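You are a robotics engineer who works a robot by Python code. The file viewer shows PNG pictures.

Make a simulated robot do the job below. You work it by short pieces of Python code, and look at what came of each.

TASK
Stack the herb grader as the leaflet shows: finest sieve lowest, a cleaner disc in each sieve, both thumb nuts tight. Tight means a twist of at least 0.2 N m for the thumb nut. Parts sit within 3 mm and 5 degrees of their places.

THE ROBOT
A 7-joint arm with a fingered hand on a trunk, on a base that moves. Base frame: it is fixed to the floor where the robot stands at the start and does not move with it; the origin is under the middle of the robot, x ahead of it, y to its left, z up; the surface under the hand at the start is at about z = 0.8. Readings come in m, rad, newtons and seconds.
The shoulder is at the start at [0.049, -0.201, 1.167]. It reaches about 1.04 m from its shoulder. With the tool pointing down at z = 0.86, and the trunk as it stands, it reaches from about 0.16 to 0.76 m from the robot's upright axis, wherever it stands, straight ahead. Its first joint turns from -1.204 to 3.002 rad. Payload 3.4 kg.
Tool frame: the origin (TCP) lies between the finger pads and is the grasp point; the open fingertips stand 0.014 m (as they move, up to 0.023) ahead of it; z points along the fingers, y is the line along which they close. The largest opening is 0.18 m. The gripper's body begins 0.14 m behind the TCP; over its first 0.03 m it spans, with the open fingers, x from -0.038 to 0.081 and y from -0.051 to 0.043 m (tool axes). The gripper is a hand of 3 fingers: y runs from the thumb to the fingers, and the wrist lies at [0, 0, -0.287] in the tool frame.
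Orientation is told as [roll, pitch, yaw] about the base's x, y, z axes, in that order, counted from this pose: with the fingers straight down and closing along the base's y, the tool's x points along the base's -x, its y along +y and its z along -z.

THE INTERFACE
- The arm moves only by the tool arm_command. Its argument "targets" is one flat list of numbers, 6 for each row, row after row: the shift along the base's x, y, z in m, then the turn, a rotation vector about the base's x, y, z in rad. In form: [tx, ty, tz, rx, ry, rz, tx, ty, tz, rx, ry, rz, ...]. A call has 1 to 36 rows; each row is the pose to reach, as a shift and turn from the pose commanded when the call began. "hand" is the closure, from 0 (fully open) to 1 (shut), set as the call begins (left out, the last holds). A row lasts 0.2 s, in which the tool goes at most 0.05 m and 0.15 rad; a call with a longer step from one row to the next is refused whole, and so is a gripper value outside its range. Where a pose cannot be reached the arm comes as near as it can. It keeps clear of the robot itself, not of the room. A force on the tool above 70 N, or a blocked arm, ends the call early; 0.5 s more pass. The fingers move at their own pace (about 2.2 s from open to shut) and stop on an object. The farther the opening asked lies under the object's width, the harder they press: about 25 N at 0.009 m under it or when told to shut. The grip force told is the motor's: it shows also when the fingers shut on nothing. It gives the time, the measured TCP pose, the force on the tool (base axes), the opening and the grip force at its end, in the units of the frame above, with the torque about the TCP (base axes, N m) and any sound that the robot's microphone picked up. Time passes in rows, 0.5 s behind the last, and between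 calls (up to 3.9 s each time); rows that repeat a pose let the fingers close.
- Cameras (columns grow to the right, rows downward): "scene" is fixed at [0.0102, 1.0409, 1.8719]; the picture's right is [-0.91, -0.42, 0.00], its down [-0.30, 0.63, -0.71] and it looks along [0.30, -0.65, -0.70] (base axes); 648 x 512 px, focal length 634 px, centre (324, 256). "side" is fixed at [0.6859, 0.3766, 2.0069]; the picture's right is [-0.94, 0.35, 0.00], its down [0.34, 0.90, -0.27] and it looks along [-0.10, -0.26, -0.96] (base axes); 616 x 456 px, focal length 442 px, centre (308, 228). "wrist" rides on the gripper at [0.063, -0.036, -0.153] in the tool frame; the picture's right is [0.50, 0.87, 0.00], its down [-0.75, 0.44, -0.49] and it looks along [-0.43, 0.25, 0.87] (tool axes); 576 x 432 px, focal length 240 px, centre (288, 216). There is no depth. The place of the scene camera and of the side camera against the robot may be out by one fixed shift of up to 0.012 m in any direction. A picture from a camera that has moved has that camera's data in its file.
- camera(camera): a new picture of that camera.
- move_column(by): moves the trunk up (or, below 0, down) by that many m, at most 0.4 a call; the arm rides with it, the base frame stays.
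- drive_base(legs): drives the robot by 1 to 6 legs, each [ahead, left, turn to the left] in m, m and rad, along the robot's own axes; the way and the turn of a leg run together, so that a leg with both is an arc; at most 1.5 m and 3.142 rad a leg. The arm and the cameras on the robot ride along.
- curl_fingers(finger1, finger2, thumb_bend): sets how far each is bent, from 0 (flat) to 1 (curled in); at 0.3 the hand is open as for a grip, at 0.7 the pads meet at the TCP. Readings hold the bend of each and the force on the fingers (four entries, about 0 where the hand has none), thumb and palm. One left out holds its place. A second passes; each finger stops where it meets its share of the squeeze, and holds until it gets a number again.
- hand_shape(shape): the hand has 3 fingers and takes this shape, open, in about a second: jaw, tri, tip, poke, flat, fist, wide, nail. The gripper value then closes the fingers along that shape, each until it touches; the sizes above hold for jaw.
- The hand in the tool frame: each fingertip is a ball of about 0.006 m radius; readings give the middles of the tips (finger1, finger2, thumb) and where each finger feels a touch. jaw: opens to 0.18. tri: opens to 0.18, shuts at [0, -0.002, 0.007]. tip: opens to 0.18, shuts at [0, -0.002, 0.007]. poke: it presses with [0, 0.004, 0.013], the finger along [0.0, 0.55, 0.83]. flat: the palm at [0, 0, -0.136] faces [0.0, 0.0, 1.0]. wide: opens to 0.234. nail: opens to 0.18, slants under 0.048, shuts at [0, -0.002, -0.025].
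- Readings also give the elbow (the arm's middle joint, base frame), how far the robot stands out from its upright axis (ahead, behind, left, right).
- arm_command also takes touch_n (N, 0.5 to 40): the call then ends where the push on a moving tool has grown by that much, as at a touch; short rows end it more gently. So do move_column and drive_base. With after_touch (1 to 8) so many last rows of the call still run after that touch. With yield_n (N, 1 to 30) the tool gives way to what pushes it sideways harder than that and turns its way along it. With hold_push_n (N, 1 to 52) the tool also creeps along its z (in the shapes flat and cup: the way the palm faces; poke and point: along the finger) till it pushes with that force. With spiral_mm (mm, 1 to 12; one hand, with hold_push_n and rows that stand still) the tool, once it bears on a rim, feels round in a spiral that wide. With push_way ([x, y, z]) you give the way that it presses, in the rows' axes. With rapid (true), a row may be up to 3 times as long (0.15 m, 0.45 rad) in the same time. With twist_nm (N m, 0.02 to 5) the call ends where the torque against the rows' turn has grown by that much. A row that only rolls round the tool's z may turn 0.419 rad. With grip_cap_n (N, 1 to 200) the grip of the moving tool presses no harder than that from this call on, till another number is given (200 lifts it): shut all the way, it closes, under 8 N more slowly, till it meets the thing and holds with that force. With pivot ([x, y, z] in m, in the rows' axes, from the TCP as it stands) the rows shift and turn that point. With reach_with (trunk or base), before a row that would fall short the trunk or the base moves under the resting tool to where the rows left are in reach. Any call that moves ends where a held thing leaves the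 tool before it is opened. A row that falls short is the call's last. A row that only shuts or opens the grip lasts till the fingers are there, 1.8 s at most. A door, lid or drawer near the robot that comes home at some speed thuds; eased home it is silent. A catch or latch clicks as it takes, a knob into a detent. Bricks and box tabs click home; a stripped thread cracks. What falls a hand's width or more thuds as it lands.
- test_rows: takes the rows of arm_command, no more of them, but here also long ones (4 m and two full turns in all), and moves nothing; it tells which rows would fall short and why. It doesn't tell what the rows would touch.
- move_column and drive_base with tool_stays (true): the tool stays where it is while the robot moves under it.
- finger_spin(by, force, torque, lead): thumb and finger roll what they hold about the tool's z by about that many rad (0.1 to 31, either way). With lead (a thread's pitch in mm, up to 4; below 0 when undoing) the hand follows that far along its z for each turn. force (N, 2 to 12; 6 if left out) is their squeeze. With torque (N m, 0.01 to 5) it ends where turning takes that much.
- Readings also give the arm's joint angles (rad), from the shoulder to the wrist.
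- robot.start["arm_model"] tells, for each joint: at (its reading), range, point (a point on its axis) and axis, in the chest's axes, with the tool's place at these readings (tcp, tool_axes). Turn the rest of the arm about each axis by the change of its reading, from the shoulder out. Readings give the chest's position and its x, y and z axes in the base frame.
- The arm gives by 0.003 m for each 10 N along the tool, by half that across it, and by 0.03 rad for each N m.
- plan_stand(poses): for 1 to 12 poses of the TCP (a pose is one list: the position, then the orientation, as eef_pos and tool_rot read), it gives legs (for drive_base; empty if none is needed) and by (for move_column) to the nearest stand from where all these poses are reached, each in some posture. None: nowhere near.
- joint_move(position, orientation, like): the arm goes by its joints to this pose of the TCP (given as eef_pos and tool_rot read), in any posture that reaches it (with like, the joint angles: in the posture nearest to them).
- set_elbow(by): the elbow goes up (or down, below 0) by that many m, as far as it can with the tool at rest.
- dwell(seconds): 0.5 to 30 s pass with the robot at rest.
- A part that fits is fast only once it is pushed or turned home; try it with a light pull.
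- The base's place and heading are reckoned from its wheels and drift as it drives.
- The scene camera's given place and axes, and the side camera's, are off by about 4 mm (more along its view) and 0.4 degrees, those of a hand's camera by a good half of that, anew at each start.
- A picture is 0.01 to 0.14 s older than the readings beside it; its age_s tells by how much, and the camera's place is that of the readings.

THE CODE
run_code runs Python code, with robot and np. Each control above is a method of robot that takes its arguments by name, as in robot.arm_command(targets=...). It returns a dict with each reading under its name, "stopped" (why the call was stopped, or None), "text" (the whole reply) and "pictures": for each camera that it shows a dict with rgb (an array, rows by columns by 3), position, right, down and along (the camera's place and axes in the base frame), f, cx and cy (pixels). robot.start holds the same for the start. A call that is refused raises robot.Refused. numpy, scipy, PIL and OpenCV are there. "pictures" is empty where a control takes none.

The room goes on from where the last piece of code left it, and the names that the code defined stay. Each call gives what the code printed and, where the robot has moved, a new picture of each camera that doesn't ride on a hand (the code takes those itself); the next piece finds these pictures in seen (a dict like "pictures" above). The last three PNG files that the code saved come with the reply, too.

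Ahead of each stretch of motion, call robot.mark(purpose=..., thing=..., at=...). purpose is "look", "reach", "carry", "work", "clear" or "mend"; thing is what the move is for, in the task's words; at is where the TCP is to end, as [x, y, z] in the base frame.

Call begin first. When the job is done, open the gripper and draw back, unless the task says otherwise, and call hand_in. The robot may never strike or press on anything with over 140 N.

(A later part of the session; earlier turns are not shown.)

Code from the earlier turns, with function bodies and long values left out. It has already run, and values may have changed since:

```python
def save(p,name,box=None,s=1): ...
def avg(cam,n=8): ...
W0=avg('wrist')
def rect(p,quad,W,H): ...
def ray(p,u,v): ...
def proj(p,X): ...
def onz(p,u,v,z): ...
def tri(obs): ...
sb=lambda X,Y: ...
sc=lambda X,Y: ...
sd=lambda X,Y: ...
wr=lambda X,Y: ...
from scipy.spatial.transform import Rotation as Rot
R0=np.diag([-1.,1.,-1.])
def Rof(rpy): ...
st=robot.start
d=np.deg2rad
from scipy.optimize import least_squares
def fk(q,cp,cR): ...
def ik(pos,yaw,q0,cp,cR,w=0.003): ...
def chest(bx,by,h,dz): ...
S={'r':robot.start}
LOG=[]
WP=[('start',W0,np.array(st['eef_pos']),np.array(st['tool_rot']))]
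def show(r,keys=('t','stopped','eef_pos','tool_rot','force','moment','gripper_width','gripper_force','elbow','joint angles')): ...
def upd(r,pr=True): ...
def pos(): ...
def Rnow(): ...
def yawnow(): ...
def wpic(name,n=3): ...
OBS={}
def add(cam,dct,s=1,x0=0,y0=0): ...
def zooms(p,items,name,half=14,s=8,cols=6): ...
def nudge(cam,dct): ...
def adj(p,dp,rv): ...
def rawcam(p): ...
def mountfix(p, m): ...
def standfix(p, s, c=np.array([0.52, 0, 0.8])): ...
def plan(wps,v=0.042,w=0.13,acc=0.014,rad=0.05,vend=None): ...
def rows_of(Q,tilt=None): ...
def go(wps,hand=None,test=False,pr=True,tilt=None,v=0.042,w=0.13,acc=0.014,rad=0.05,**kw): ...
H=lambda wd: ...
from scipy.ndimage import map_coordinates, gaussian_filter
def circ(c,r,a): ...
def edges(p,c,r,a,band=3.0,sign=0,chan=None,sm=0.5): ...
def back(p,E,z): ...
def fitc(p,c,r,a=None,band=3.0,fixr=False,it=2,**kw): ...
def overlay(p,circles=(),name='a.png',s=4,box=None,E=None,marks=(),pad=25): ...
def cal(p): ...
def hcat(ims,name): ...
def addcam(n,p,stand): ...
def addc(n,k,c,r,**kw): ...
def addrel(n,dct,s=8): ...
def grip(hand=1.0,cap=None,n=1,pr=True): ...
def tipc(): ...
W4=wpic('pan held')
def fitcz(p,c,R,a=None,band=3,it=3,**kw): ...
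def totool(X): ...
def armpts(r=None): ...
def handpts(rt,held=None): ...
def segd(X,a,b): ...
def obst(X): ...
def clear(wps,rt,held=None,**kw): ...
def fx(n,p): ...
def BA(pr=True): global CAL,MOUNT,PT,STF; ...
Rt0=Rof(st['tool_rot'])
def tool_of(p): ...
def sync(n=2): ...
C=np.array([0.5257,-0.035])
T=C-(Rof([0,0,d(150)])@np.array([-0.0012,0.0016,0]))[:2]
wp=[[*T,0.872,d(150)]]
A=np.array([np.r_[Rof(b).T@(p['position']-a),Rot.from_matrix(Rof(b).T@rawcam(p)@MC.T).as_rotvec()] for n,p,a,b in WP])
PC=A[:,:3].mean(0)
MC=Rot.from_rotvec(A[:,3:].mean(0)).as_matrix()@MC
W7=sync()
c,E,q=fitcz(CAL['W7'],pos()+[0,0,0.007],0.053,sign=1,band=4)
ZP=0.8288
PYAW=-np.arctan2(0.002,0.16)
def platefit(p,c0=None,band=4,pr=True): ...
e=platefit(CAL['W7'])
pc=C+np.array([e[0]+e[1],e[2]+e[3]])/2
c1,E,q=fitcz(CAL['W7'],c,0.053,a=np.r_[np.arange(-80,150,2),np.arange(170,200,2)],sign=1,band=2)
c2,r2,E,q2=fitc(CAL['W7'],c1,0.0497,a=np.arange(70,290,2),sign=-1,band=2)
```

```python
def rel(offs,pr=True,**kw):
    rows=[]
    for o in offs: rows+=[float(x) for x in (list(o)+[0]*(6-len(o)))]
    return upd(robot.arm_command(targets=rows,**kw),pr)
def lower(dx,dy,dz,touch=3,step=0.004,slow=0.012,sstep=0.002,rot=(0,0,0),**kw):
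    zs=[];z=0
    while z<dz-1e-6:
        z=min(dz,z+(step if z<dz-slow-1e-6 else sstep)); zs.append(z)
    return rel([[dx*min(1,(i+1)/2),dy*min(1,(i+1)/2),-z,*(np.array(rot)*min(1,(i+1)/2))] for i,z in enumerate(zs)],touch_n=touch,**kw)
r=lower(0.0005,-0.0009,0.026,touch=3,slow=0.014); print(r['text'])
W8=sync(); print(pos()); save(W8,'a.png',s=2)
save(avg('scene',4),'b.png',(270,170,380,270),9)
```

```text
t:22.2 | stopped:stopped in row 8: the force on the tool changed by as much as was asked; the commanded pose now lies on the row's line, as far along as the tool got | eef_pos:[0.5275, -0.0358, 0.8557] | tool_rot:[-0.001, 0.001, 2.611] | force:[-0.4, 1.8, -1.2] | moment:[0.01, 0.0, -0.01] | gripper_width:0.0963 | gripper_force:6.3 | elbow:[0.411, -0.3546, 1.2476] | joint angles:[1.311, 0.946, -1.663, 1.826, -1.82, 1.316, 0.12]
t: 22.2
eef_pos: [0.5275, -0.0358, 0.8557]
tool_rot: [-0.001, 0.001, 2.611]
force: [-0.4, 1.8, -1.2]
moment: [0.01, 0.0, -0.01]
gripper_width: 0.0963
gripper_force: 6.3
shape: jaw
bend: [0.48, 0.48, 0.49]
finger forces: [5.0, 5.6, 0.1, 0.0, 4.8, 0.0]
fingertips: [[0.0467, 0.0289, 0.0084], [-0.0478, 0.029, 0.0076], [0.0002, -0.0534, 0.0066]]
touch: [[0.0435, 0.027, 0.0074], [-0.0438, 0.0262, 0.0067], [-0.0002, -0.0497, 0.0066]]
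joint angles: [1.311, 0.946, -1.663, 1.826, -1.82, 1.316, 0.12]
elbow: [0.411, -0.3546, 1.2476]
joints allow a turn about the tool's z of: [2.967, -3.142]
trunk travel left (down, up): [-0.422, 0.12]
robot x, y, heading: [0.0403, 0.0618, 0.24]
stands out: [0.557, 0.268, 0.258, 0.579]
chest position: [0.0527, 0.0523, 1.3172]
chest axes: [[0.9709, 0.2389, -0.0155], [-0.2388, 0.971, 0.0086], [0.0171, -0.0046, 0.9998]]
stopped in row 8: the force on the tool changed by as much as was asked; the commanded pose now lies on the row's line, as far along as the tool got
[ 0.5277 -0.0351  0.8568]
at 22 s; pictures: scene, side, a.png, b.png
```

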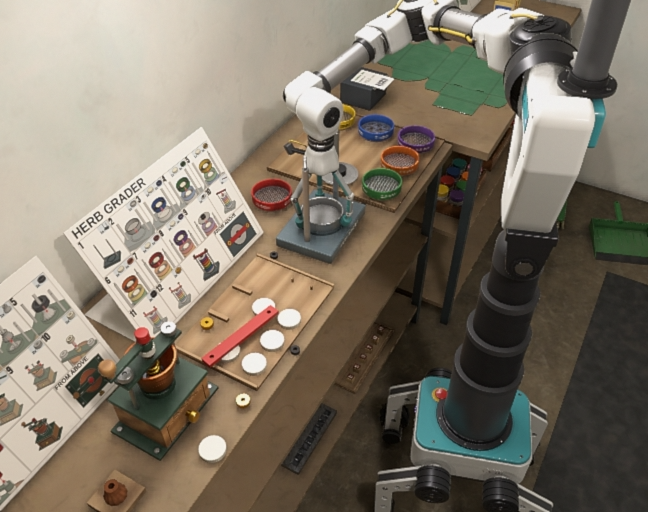

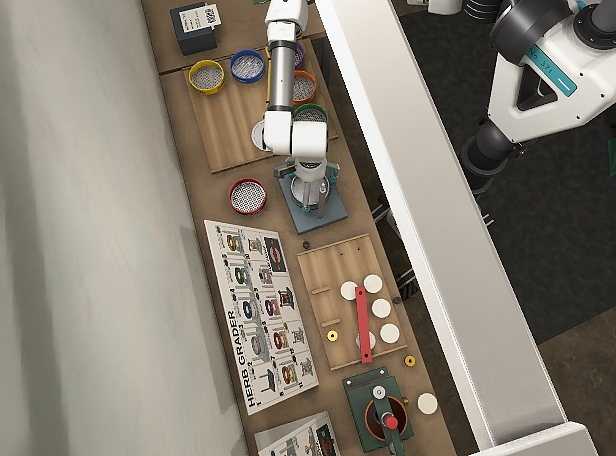

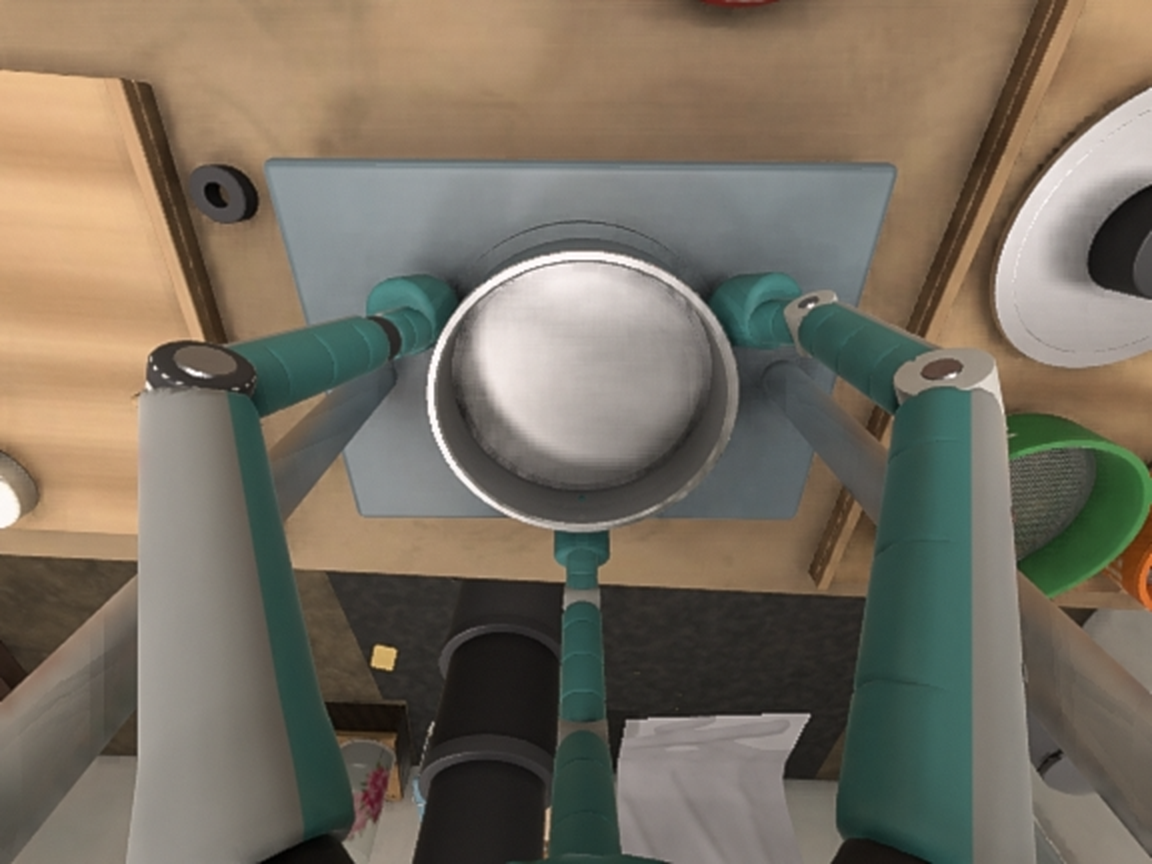

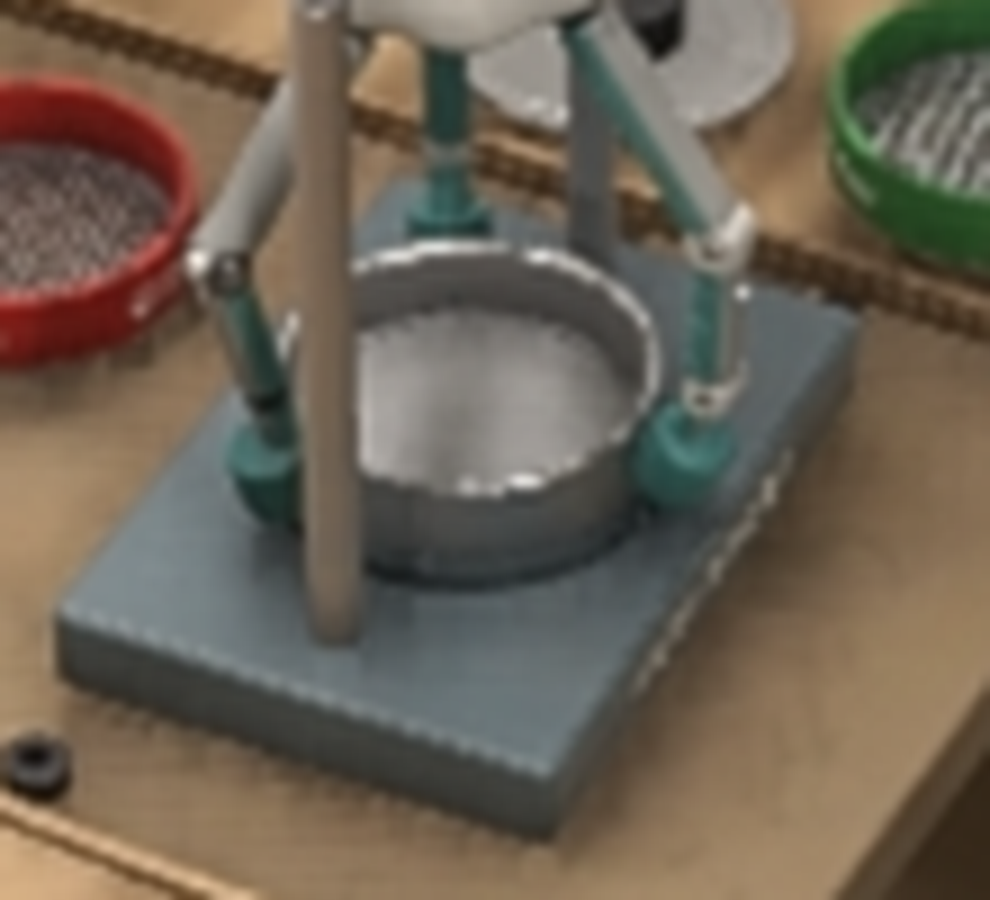

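```python
def heldoff(p,cz,R=0.053,pr=True,**kw):
    e=platefit(p,pr=False); 
    pc=C+np.array([(e[0]+e[1])/2 if not np.isnan(e[1]) else e[0]-0.0752,(e[2]+e[3])/2])
    c1,E,q=fitcz(p,cz,R,**kw)
    if pr: print('edges',e,'plate',pc,'part',c1,round(q,2),'part-plate',c1[:2]-pc)
    return c1,pc
W8=sync(3); p8=cal(W8); print(pos())
c1,pc=heldoff(p8,pos()+[-0.002,-0.001,0.006],a=np.r_[np.arange(-80,150,2),np.arange(170,200,2)],sign=1,band=3)
overlay(p8,[(np.r_[pc,0.8332],0.057),(c1,0.053)],'b.png',s=6,pad=10)
```

```text
[ 0.5277 -0.0351  0.8568]
edges [ 0.075  -0.0766  0.1062 -0.1057] plate [ 0.5249 -0.0347] part [ 0.5247 -0.0359  0.8631] 0.97 part-plate [-0.0002 -0.0011]
at 22 s; pictures: b.png
```

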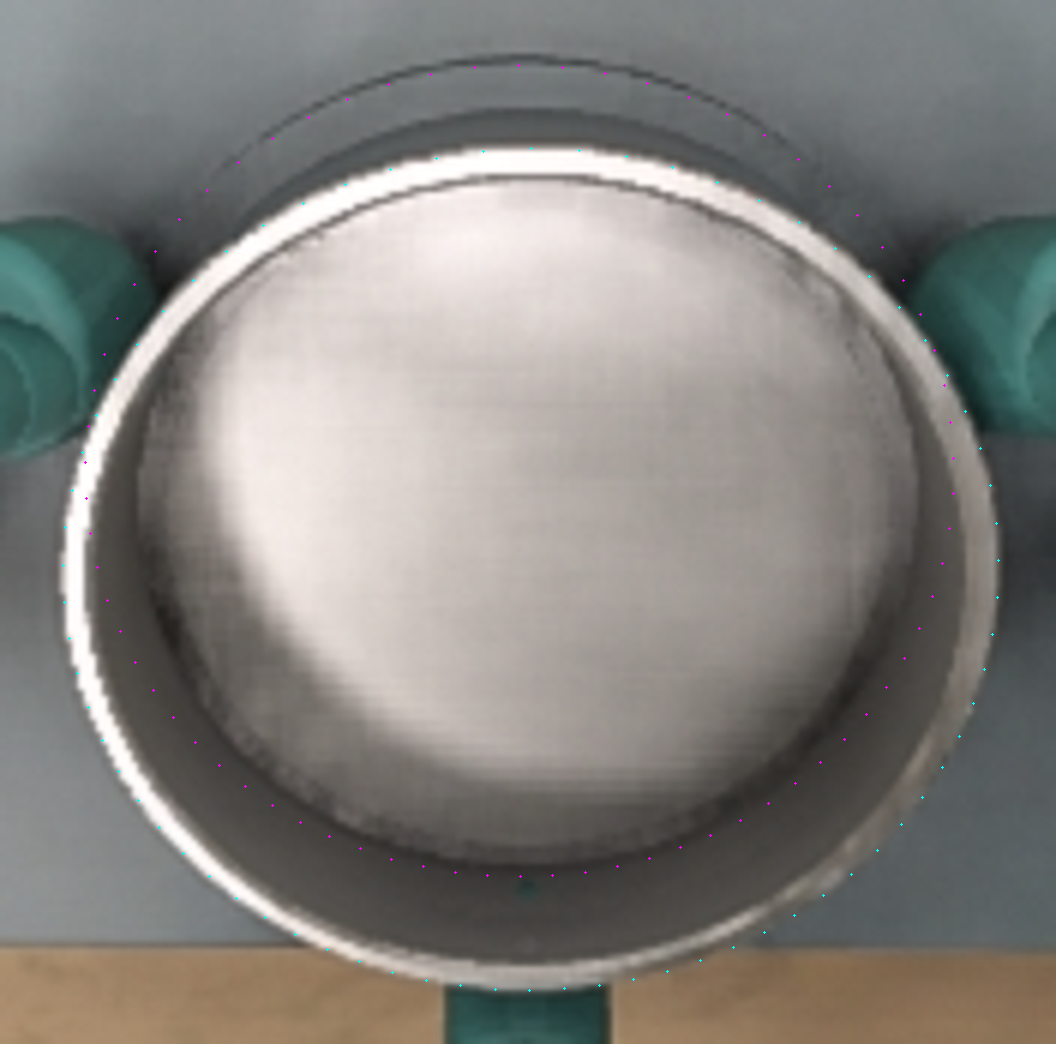

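```python
robot.mark(purpose='work',thing='pan',at=[0.528,-0.034,0.852])
r=rel([[0.0005,0.0013,-0.001]]+[[0.0005,0.0013,-0.001-0.0015*i] for i in range(1,6)],touch_n=5); print(r['fingertips'],r['finger forces'])
W9=sync(3); p8=cal(W9); print(pos())
c1,pc=heldoff(p8,pos()+[-0.002,-0.001,0.006],a=np.r_[np.arange(-80,150,2),np.arange(170,200,2)],sign=1,band=3)
```

```text
t:23.5 | stopped:stopped in row 4: the force on the tool changed by as much as was asked; the commanded pose now lies on the row's line, as far along as the tool got | eef_pos:[0.5277, -0.0356, 0.8554] | tool_rot:[-0.001, 0.001, 2.611] | force:[-0.5, 1.3, -0.1] | moment:[-0.01, -0.03, -0.03] | gripper_width:0.0954 | gripper_force:6.0 | elbow:[0.411, -0.3546, 1.2476] | joint angles:[1.309, 0.944, -1.662, 1.824, -1.822, 1.316, 0.122]
[[0.0467, 0.0294, 0.0068], [-0.0478, 0.029, 0.0076], [0.0002, -0.0534, 0.0066]] [5.5, 6.2, 0.0, 0.1, 5.1, 0.0]
[ 0.5278 -0.0348  0.8565]
edges [ 0.0751 -0.0765  0.1062 -0.1056] plate [ 0.525  -0.0347] part [ 0.5248 -0.0358  0.8631] 0.97 part-plate [-0.0002 -0.0011]
at 24 s; pictures: scene, side
```

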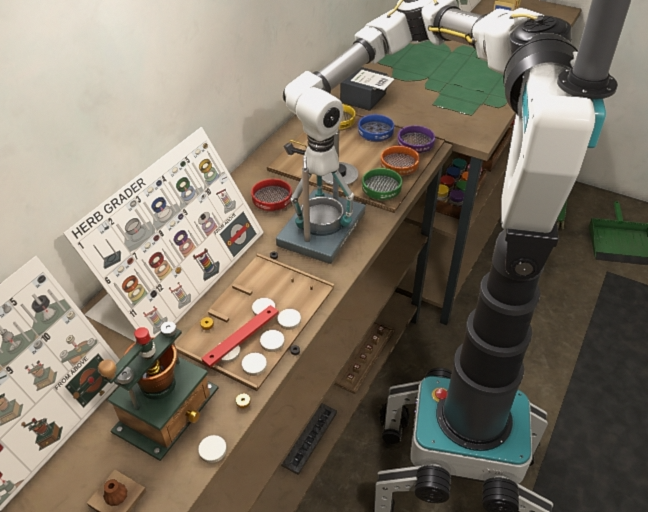

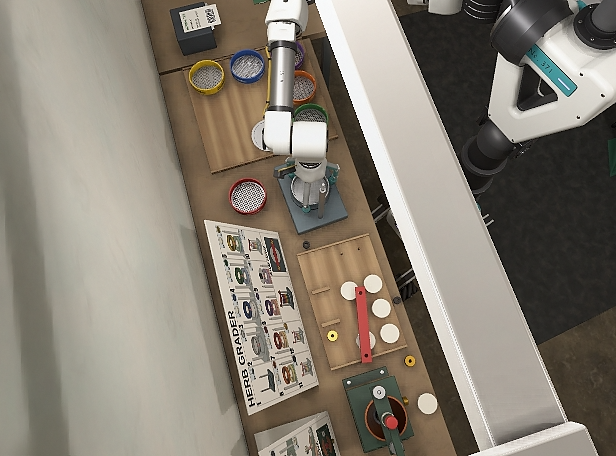

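```python
cc=np.r_[C,0.8288]
ims=[overlay(CAL['W3'],[(cc,0.057),(cc+[0,0,.006],0.057),(cc+[0,0,.006],0.0497)],None,s=14,pad=4),]
save(ims[0],'a.png')
addcam('W4',W4,1)
cy,E,q=fitcz(CAL['W3'],[0.6873,-0.4986,0.838],0.053,a=np.arange(-170,-30,2),band=3); print(cy,q)
overlay(CAL['W3'],[(cy,0.053),(cy-[0,0,.026],0.053),(cy,0.0497)],'b.png',s=6,pad=6)
overlay(CAL['S'],[(cc,0.057),(cc+[0,0,.006],0.057),(cc+[0,0,.006],0.0497)],'c.png',s=18,pad=4)
```

```text
[ 0.6957 -0.486   0.8482] 0.45714285714285713
at 24 s; pictures: a.png, b.png, c.png
```

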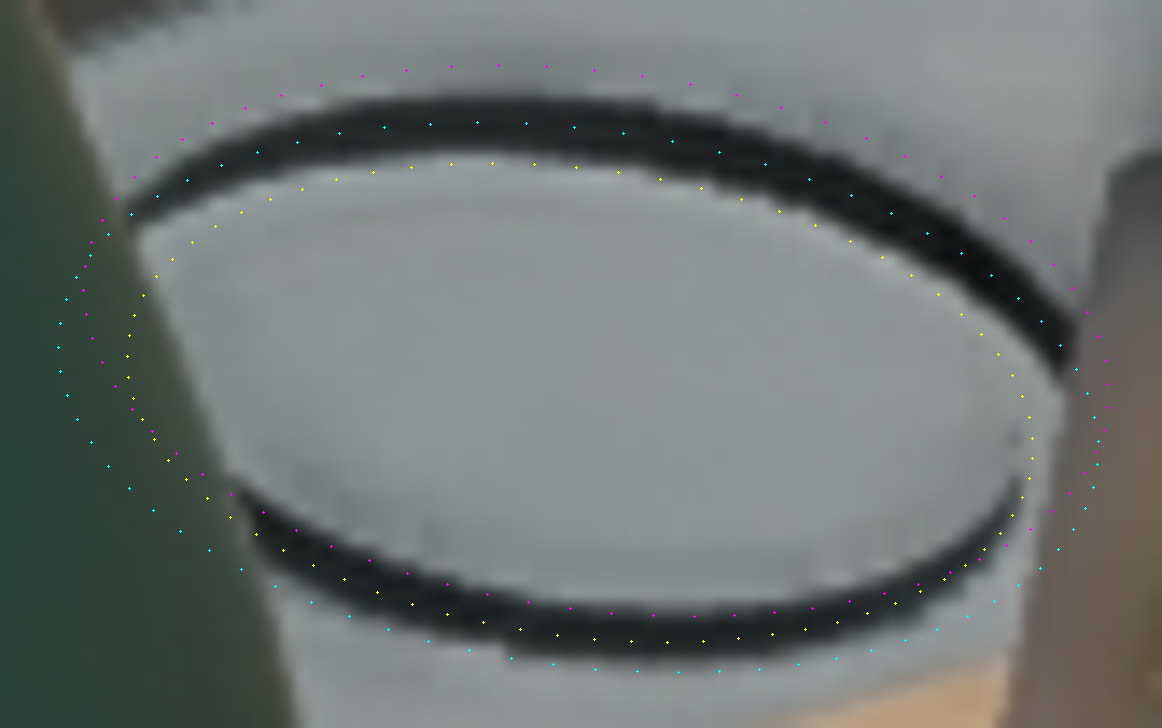

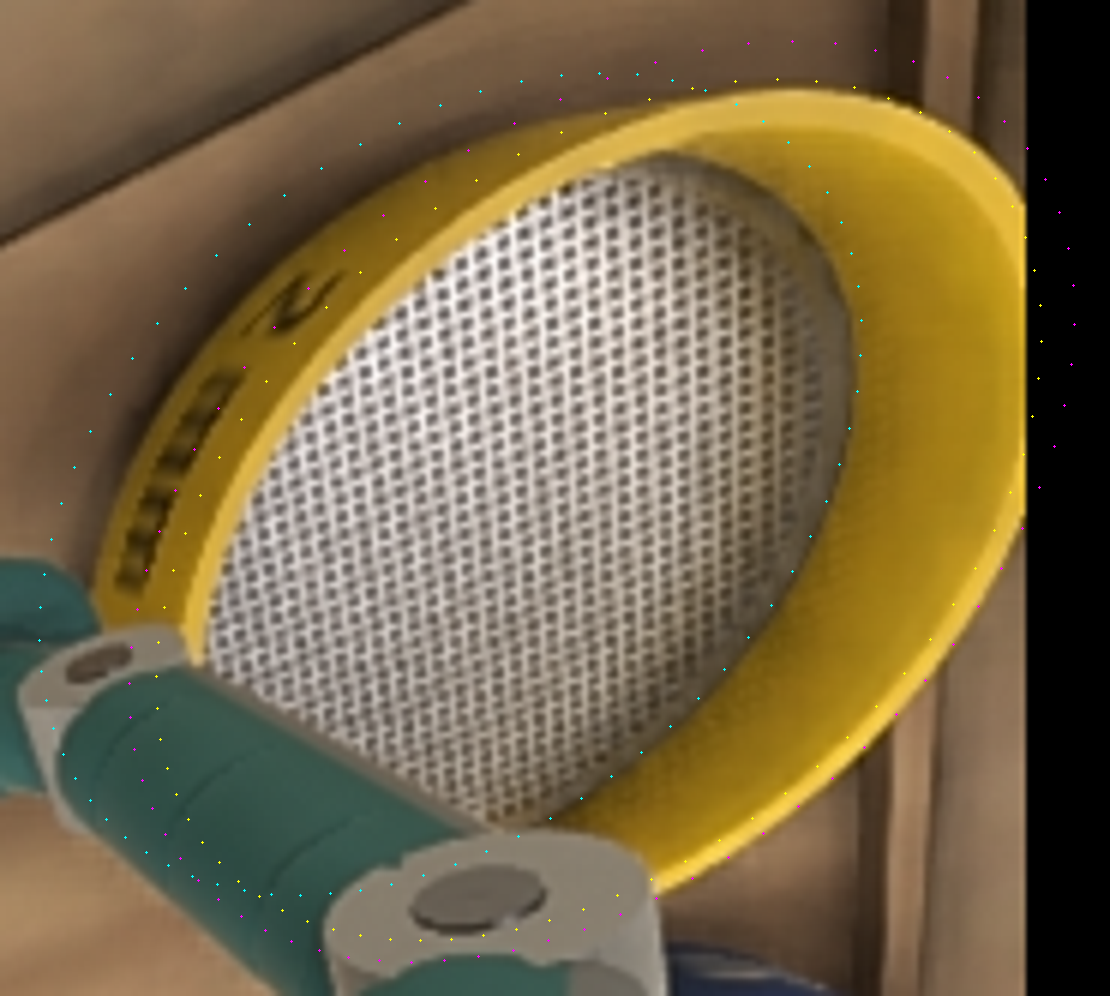

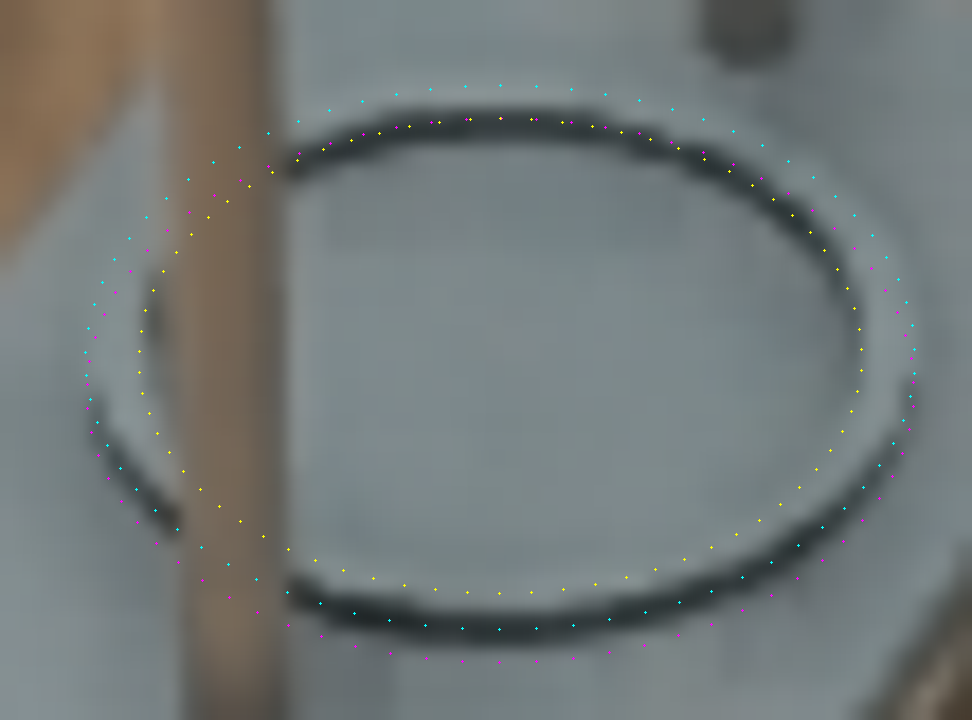

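```python
robot.mark(purpose='clear',thing='pan',at=[0.527,-0.035,1.12])
r=grip(H(0.128))
W10=sync(3); p8=cal(W10); print(pos())
c1,pc=heldoff(p8,pos()+[-0.002,-0.001,0.006],sign=1,band=3)
overlay(p8,[(np.r_[pc,0.837],0.057),(c1,0.053)],'b.png',s=5,pad=30)
# sieves on the tray
def rimfit(views,c0,band=2.0):
    c=np.array(c0,float)
    for it in range(3):
        D_=[]
        for p in views:
            v=c[:2]-p['position'][:2]; az=np.arctan2(v[1],v[0])
            D_.append((p,edges(p,c,0.053,az+np.linspace(-1.3,1.3,40),band if it<2 else 1.2),0.053))
            D_.append((p,edges(p,c,0.0497,az+np.pi+np.linspace(-1.0,1.0,30),band if it<2 else 1.2),0.0497))
        def f(x): return np.concatenate([(np.linalg.norm(back(p,E,x[2])-x[:2],axis=1)-R)*p['f']/np.linalg.norm(c-p['position']) for p,E,R in D_ if len(E)]+[[(x[2]-c0[2])/0.001]])
        s=least_squares(f,c,loss='cauchy',f_scale=0.3,x_scale=1e-3); c=s.x
    return c,np.mean(np.abs(s.fun)<0.5)
SV={}
D3=fx('D',avg('side',4)); S3=fx('S',avg('scene',4))
for k,c0,vs in(('blue',[0.5596,-0.4889,0.838],[CAL['W0'],CAL['W1'],D3,S3]),('green',[0.4462,-0.2441,0.838],[CAL['W0'],CAL['W1'],CAL['W3'],S3]),('yellow',[0.6873,-0.496,0.838],[CAL['W0'],CAL['W1'],CAL['W3'],D3,S3]),('orange',[0.438,-0.364,0.838],[CAL['W1'],CAL['W3'],S3]),('purple',[0.431,-0.484,0.838],[CAL['W6'],S3]),('red',[0.6953,-0.0867,0.830],[CAL['W0'],CAL['W1'],CAL['W2'],D3,S3])):
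    SV[k],q=rimfit(vs,c0,2.5); print(k,SV[k],round(q,2))
hcat([overlay(S3,[(SV[k],0.053) for k in SV if k!='red'],None,s=6,pad=6),overlay(CAL['W1'],[(SV[k],0.053) for k in SV if k!='red'],None,s=3,pad=6)],'a.png')
```

```text
t:25.4 | stopped:None | eef_pos:[0.528, -0.0358, 0.8552] | tool_rot:[-0.001, 0.003, 2.617] | force:[-1.0, -0.5, -0.1] | moment:[0.01, -0.02, 0.04] | gripper_width:0.1271 | gripper_force:0.1 | elbow:[0.411, -0.3546, 1.2476] | joint angles:[1.309, 0.944, -1.662, 1.824, -1.822, 1.316, 0.12]
tips [[0.0599, 0.0355, 0.0073], [-0.0609, 0.0356, 0.0064], [-0.0005, -0.0702, 0.0071]] [0.0, 0.0, 0.1, 0.0, 0.0, 0.1] centre [-0.0005 -0.0001  0.0069  0.0701]
[ 0.5281 -0.0351  0.8563]
edges [ 0.075  -0.0765  0.1061 -0.1056] plate [ 0.525  -0.0348] part [ 0.5247 -0.0358  0.8629] 0.88 part-plate [-0.0003 -0.001 ]
blue [ 0.5588 -0.4877  0.8353] 0.73
green [ 0.4447 -0.2423  0.8357] 0.61
yellow [ 0.6884 -0.4944  0.8389] 0.7
orange [ 0.4358 -0.3601  0.8368] 0.71
purple [ 0.4315 -0.4784  0.8365] 0.74
red [ 0.6938 -0.0858  0.8286] 0.67
at 25 s; pictures: scene, side, b.png, a.png
```

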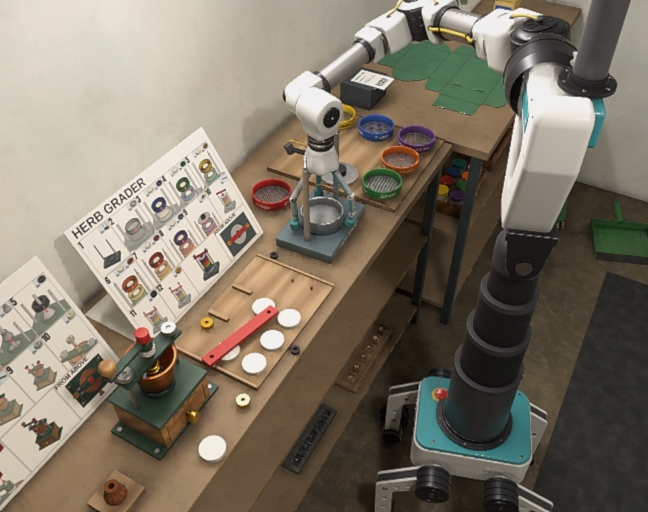

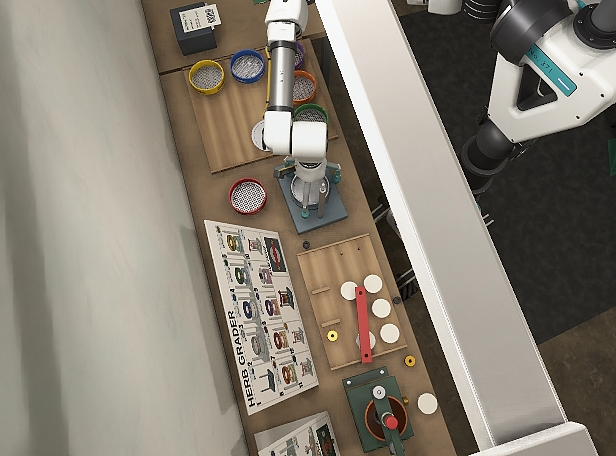

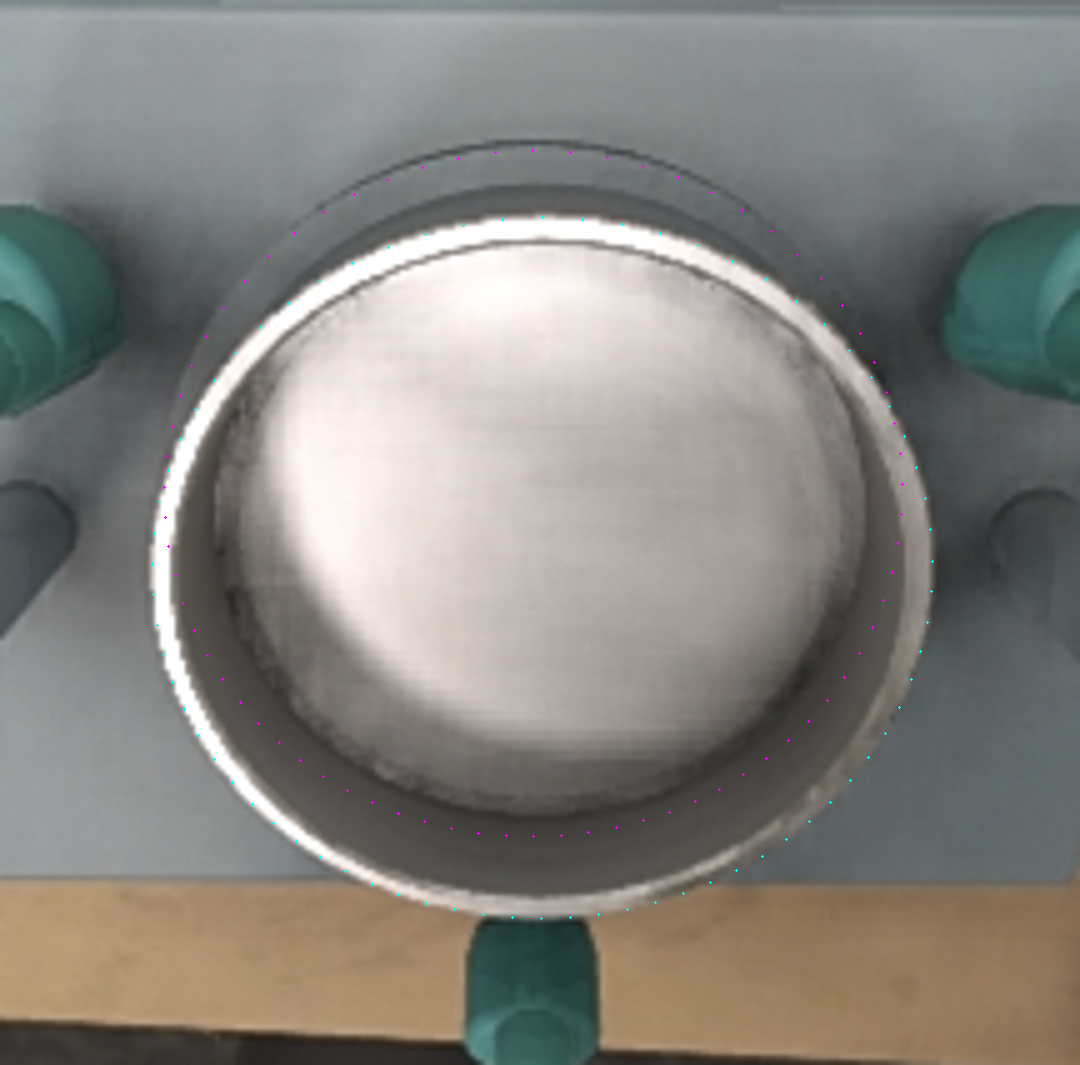

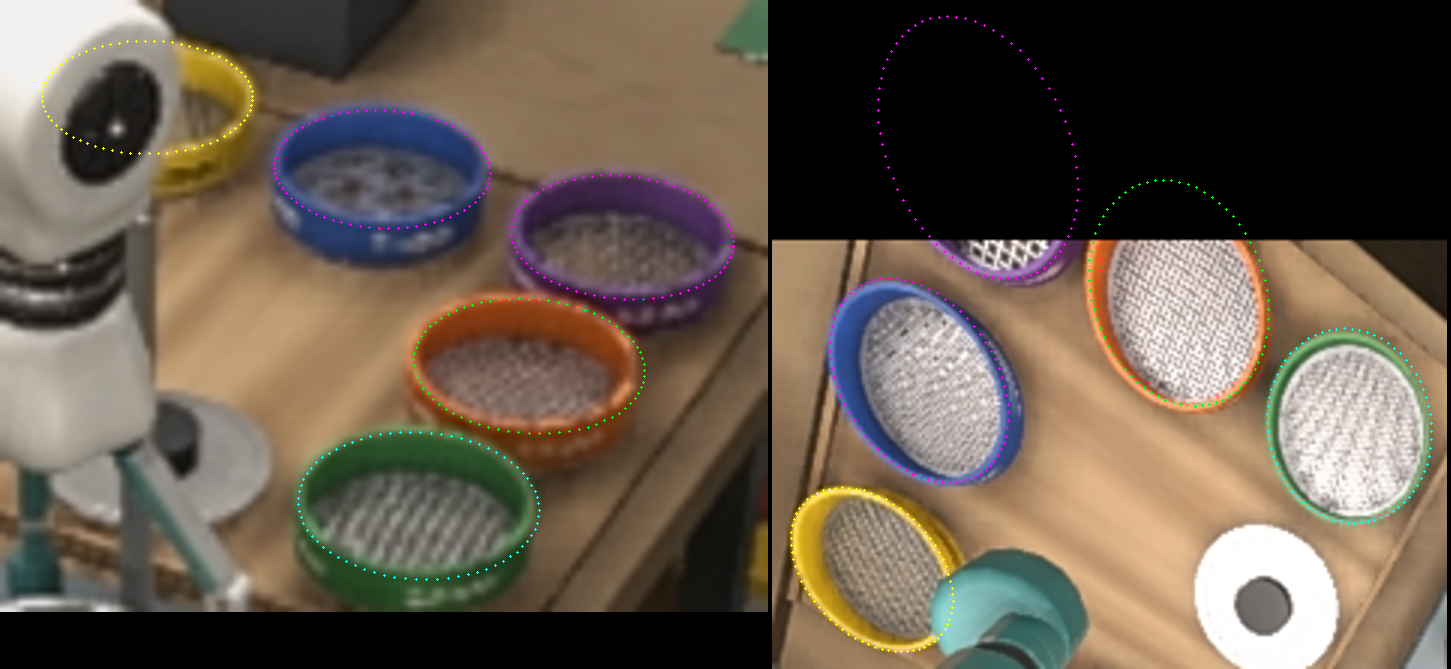

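```python
def upout(yaw=150,z=1.135): p=pos(); return [[p[0],p[1],z,d(yaw)]]
B=np.array([0.5598,-0.4872])
wp=upout()+[[0.535,-0.20,1.125,d(160)],[*B,0.93,d(176)],[*B,0.8335,d(176)]]
m=clear(wp,0.068,rad=[0.04,0.06,0.06]); Q=go(wp,test=True,rad=[0.04,0.06,0.06]); print(Q[-7:])
```

```text
23 rows {'rod1top': (0.024, [0.53, -0.04, 1.03]), 'rod2top': (0.022, [0.53, -0.04, 0.86])}
23 every row is in reach
fingertips at the last pose, as now bent (base frame): [[0.618, -0.527, 0.826], [0.497, -0.519, 0.825], [0.565, -0.418, 0.826]]
[[ 0.5526 -0.4034  0.9869  2.9903]
 [ 0.5556 -0.438   0.9634  3.0239]
 [ 0.5581 -0.468   0.9345  3.0531]
 [ 0.5596 -0.4845  0.8963  3.0692]
 [ 0.5598 -0.4872  0.865   3.0718]
 [ 0.5598 -0.4872  0.844   3.0718]
 [ 0.5598 -0.4872  0.8335  3.0718]]
at 25 s; pictures: scene, side
```

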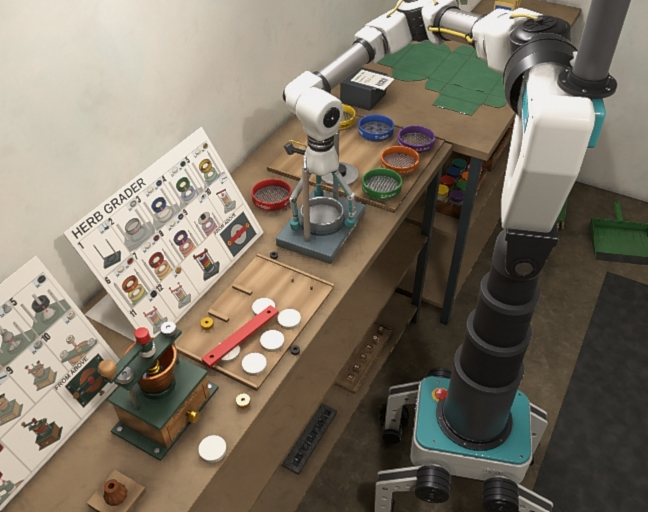

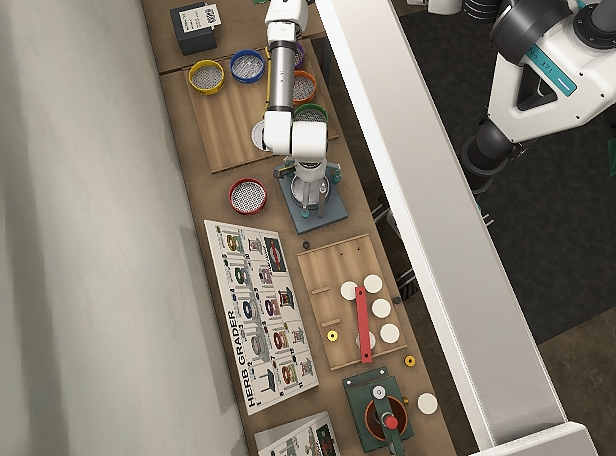

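```python
wp[-1][2]=0.868
robot.mark(purpose='reach',thing='blue sieve (1 mm)',at=[*B,0.8335])
r=go(wp,rad=[0.04,0.06,0.06],hand=H(0.123))
p=cal(sync(3)); print(pos(),S['r']['tool_rot'])
def sievefit(p,c0,band=4,free=True):
    c=np.array(c0,float); v=c[:2]-p['position'][:2]; az=np.arctan2(v[1],v[0])
    for it in range(3):
        b=band if it==0 else 1.5
        D_=[(edges(p,c,0.053,az+np.linspace(-2.0,2.0,70),b),0.053),(edges(p,c,0.0497,az+np.pi+np.linspace(-.8,.8,30),min(b,2.5)),0.0497)]
        def f(x): return np.concatenate([(np.linalg.norm(back(p,E,x[2])-x[:2],axis=1)-R)*p['f']/np.linalg.norm(c-p['position']) for E,R in D_ if len(E)]+[[(x[2]-c0[2])/(0.01 if free else 1e-5)]])
        s=least_squares(f,c,loss='cauchy',f_scale=0.3 if it else 0.8,x_scale=1e-3); c=s.x
    return c,round(float(np.mean(np.abs(s.fun)<0.5)),2)
c,q=sievefit(p,[*B,0.8365],band=5); print(c,q)
overlay(p,[(c,0.053),(c,0.0497)],'a.png',s=3,box=(60,60,520,400))
```

```text
t:31.3 | stopped:None | eef_pos:[0.5596, -0.4871, 0.867] | tool_rot:[-0.002, 0.001, 3.074] | force:[-0.6, 0.0, 0.2] | moment:[0.01, -0.01, -0.01] | gripper_width:0.1225 | gripper_force:0.1 | elbow:[0.2261, -0.4963, 1.3049] | joint angles:[1.229, 1.588, -1.653, 1.332, -1.463, 1.143, -1.539]
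[ 0.5578 -0.4868  0.8675] [-0.0013048447585766176, -0.0013305251559334597, 3.072848216569947]
[ 0.5613 -0.4878  0.8373] 0.61
at 31 s; pictures: scene, side, a.png
```

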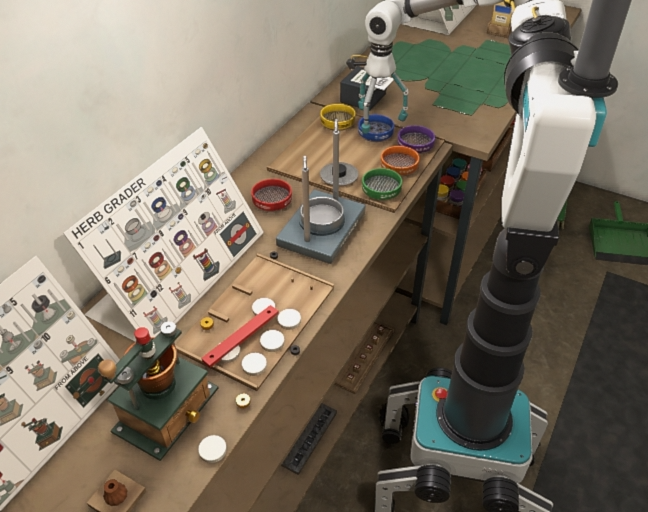

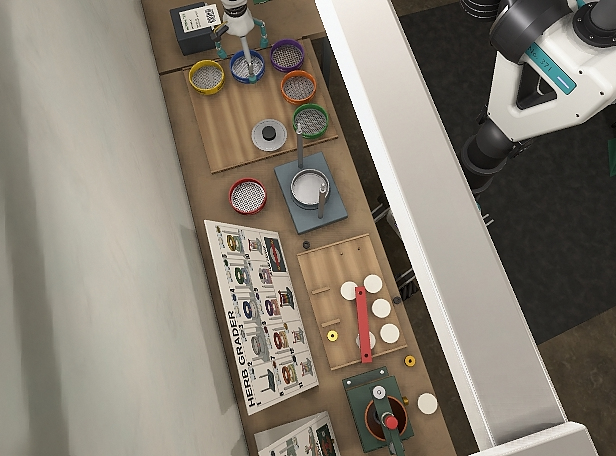

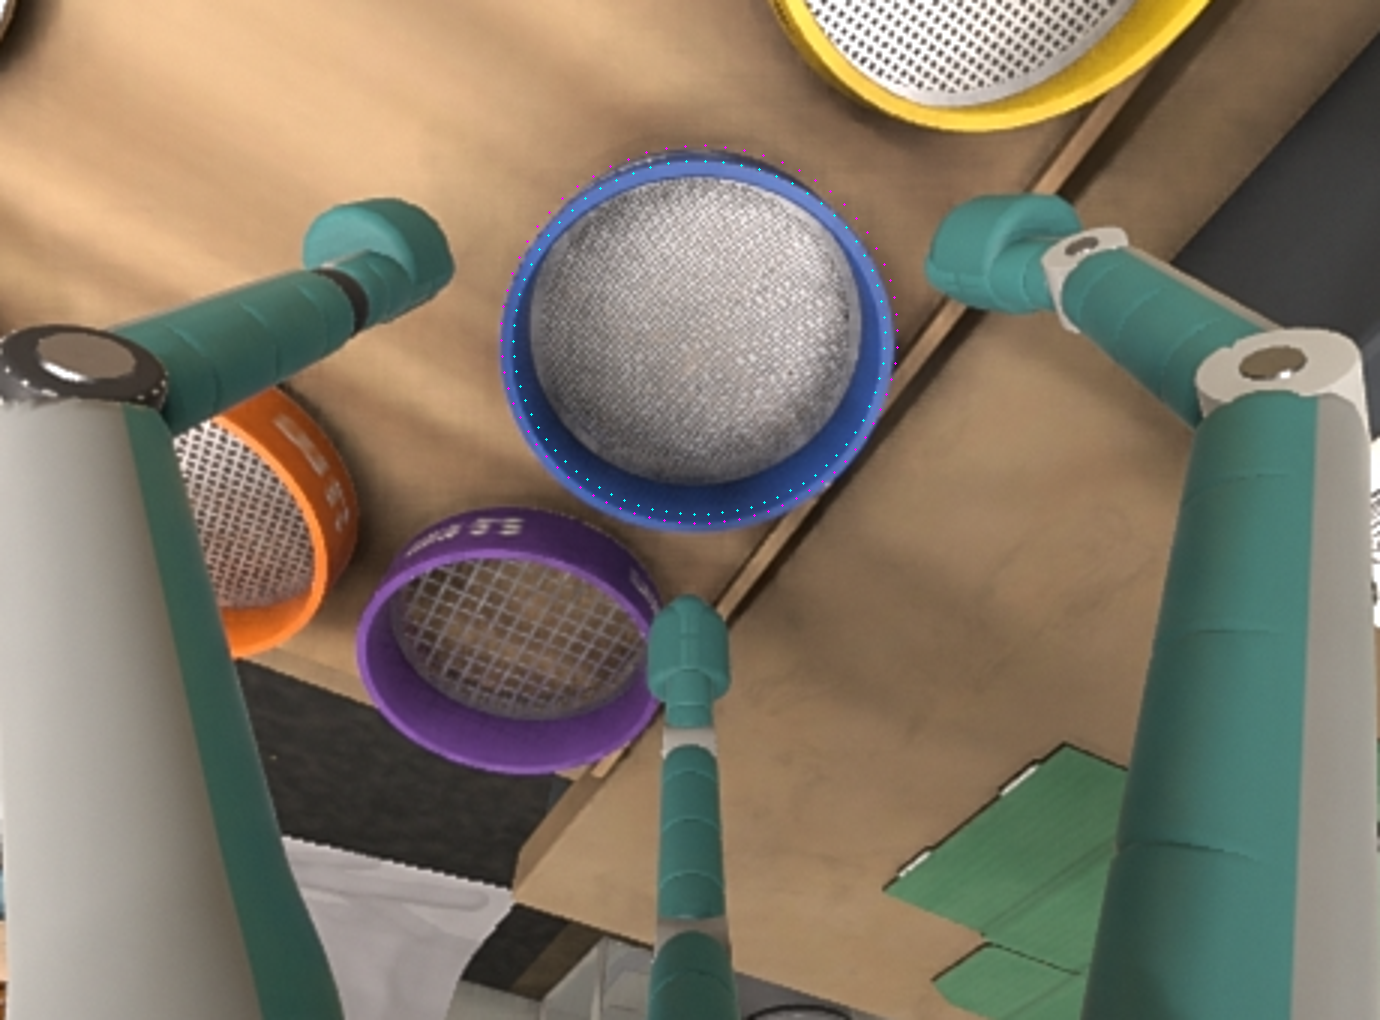

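```python
COL=dict(blue=(60,95,180),green=(70,160,80),yellow=(225,185,40),orange=(235,120,40),red=(200,40,45),purple=(130,60,170))
def sievefit(p,c0,col,band=6,free=True,span=1.9,bg=(170,135,100)):
    c=np.array(c0,float); v=c[:2]-p['position'][:2]; az=np.arctan2(v[1],v[0])
    ch=lambda x:np.array(x,float)-np.mean(x)
    w1=ch(COL[col])-ch(bg); w2=ch(COL[col]); w1/=np.linalg.norm(w1); w2/=np.linalg.norm(w2)
    for it in range(3):
        b=band if it==0 else 2
        D_=[(edges(p,c,0.053,az+np.linspace(-span,span,70),b,sign=1,chan=lambda im:im@w1),0.053),(edges(p,c,0.0497,az+np.pi+np.linspace(-.6,.6,30),b,sign=-1,chan=lambda im:im@w2),0.0497)]
        def f(x): return np.concatenate([(np.linalg.norm(back(p,E,x[2])-x[:2],axis=1)-R)*p['f']/np.linalg.norm(c-p['position']) for E,R in D_ if len(E)]+[[(x[2]-c0[2])/(0.01 if free else 1e-5)]])
        s=least_squares(f,c,loss='cauchy',f_scale=0.3 if it else 0.8,x_scale=1e-3); c=s.x
    return c,round(float(np.mean(np.abs(s.fun)<0.5)),2)
c,q=sievefit(p,[*B,0.8365],'blue'); print(c,q,c-pos())
overlay(p,[(c,0.053),(c,0.0497)],'a.png',s=5,pad=10)
if q>0.7 and np.linalg.norm(c[:2]-B)<0.005:
    r=go([[c[0],c[1],0.8335,d(176)]],v=0.02,acc=0.01)
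    r=grip(1.0,8)
    p=cal(sync(3)); c,q=sievefit(p,pos()+[0,0,0.004],'blue'); print(c,q,'tool',totool(c))
    overlay(p,[(c,0.053),(c,0.0497)],'b.png',s=4,pad=40)
```

```text
[ 0.5578 -0.4889  0.8375] 0.99 [ 0.0001 -0.0021 -0.03  ]
t:32.5 | stopped:None | eef_pos:[0.5609, -0.4895, 0.8326] | tool_rot:[-0.002, 0.001, 3.073] | force:[0.2, 0.3, -0.1] | moment:[-0.01, 0.0, -0.02] | gripper_width:0.1225 | gripper_force:0.0 | elbow:[0.2372, -0.4911, 1.2966] | joint angles:[1.169, 1.543, -1.688, 1.271, -1.421, 1.059, -1.569]
t:33.9 | stopped:None | eef_pos:[0.5608, -0.4893, 0.8325] | tool_rot:[-0.002, 0.001, 3.073] | force:[-0.4, -0.2, 0.0] | moment:[0.0, 0.0, 0.0] | gripper_width:0.0984 | gripper_force:8.6 | elbow:[0.2372, -0.4911, 1.2966] | joint angles:[1.169, 1.543, -1.688, 1.271, -1.421, 1.058, -1.567]
tips [[0.0498, 0.0292, 0.0068], [-0.0489, 0.0289, 0.0072], [-0.0005, -0.0542, 0.0067]] [6.2, 6.6, 0.0, 0.0, 7.7, 0.0] centre [0.0005 0.002  0.0069 0.0563]
[ 0.5602 -0.4908  0.8363] 0.95 tool [-0.0009  0.0018 -0.0054]
at 34 s; pictures: scene, side, a.png, b.png
```

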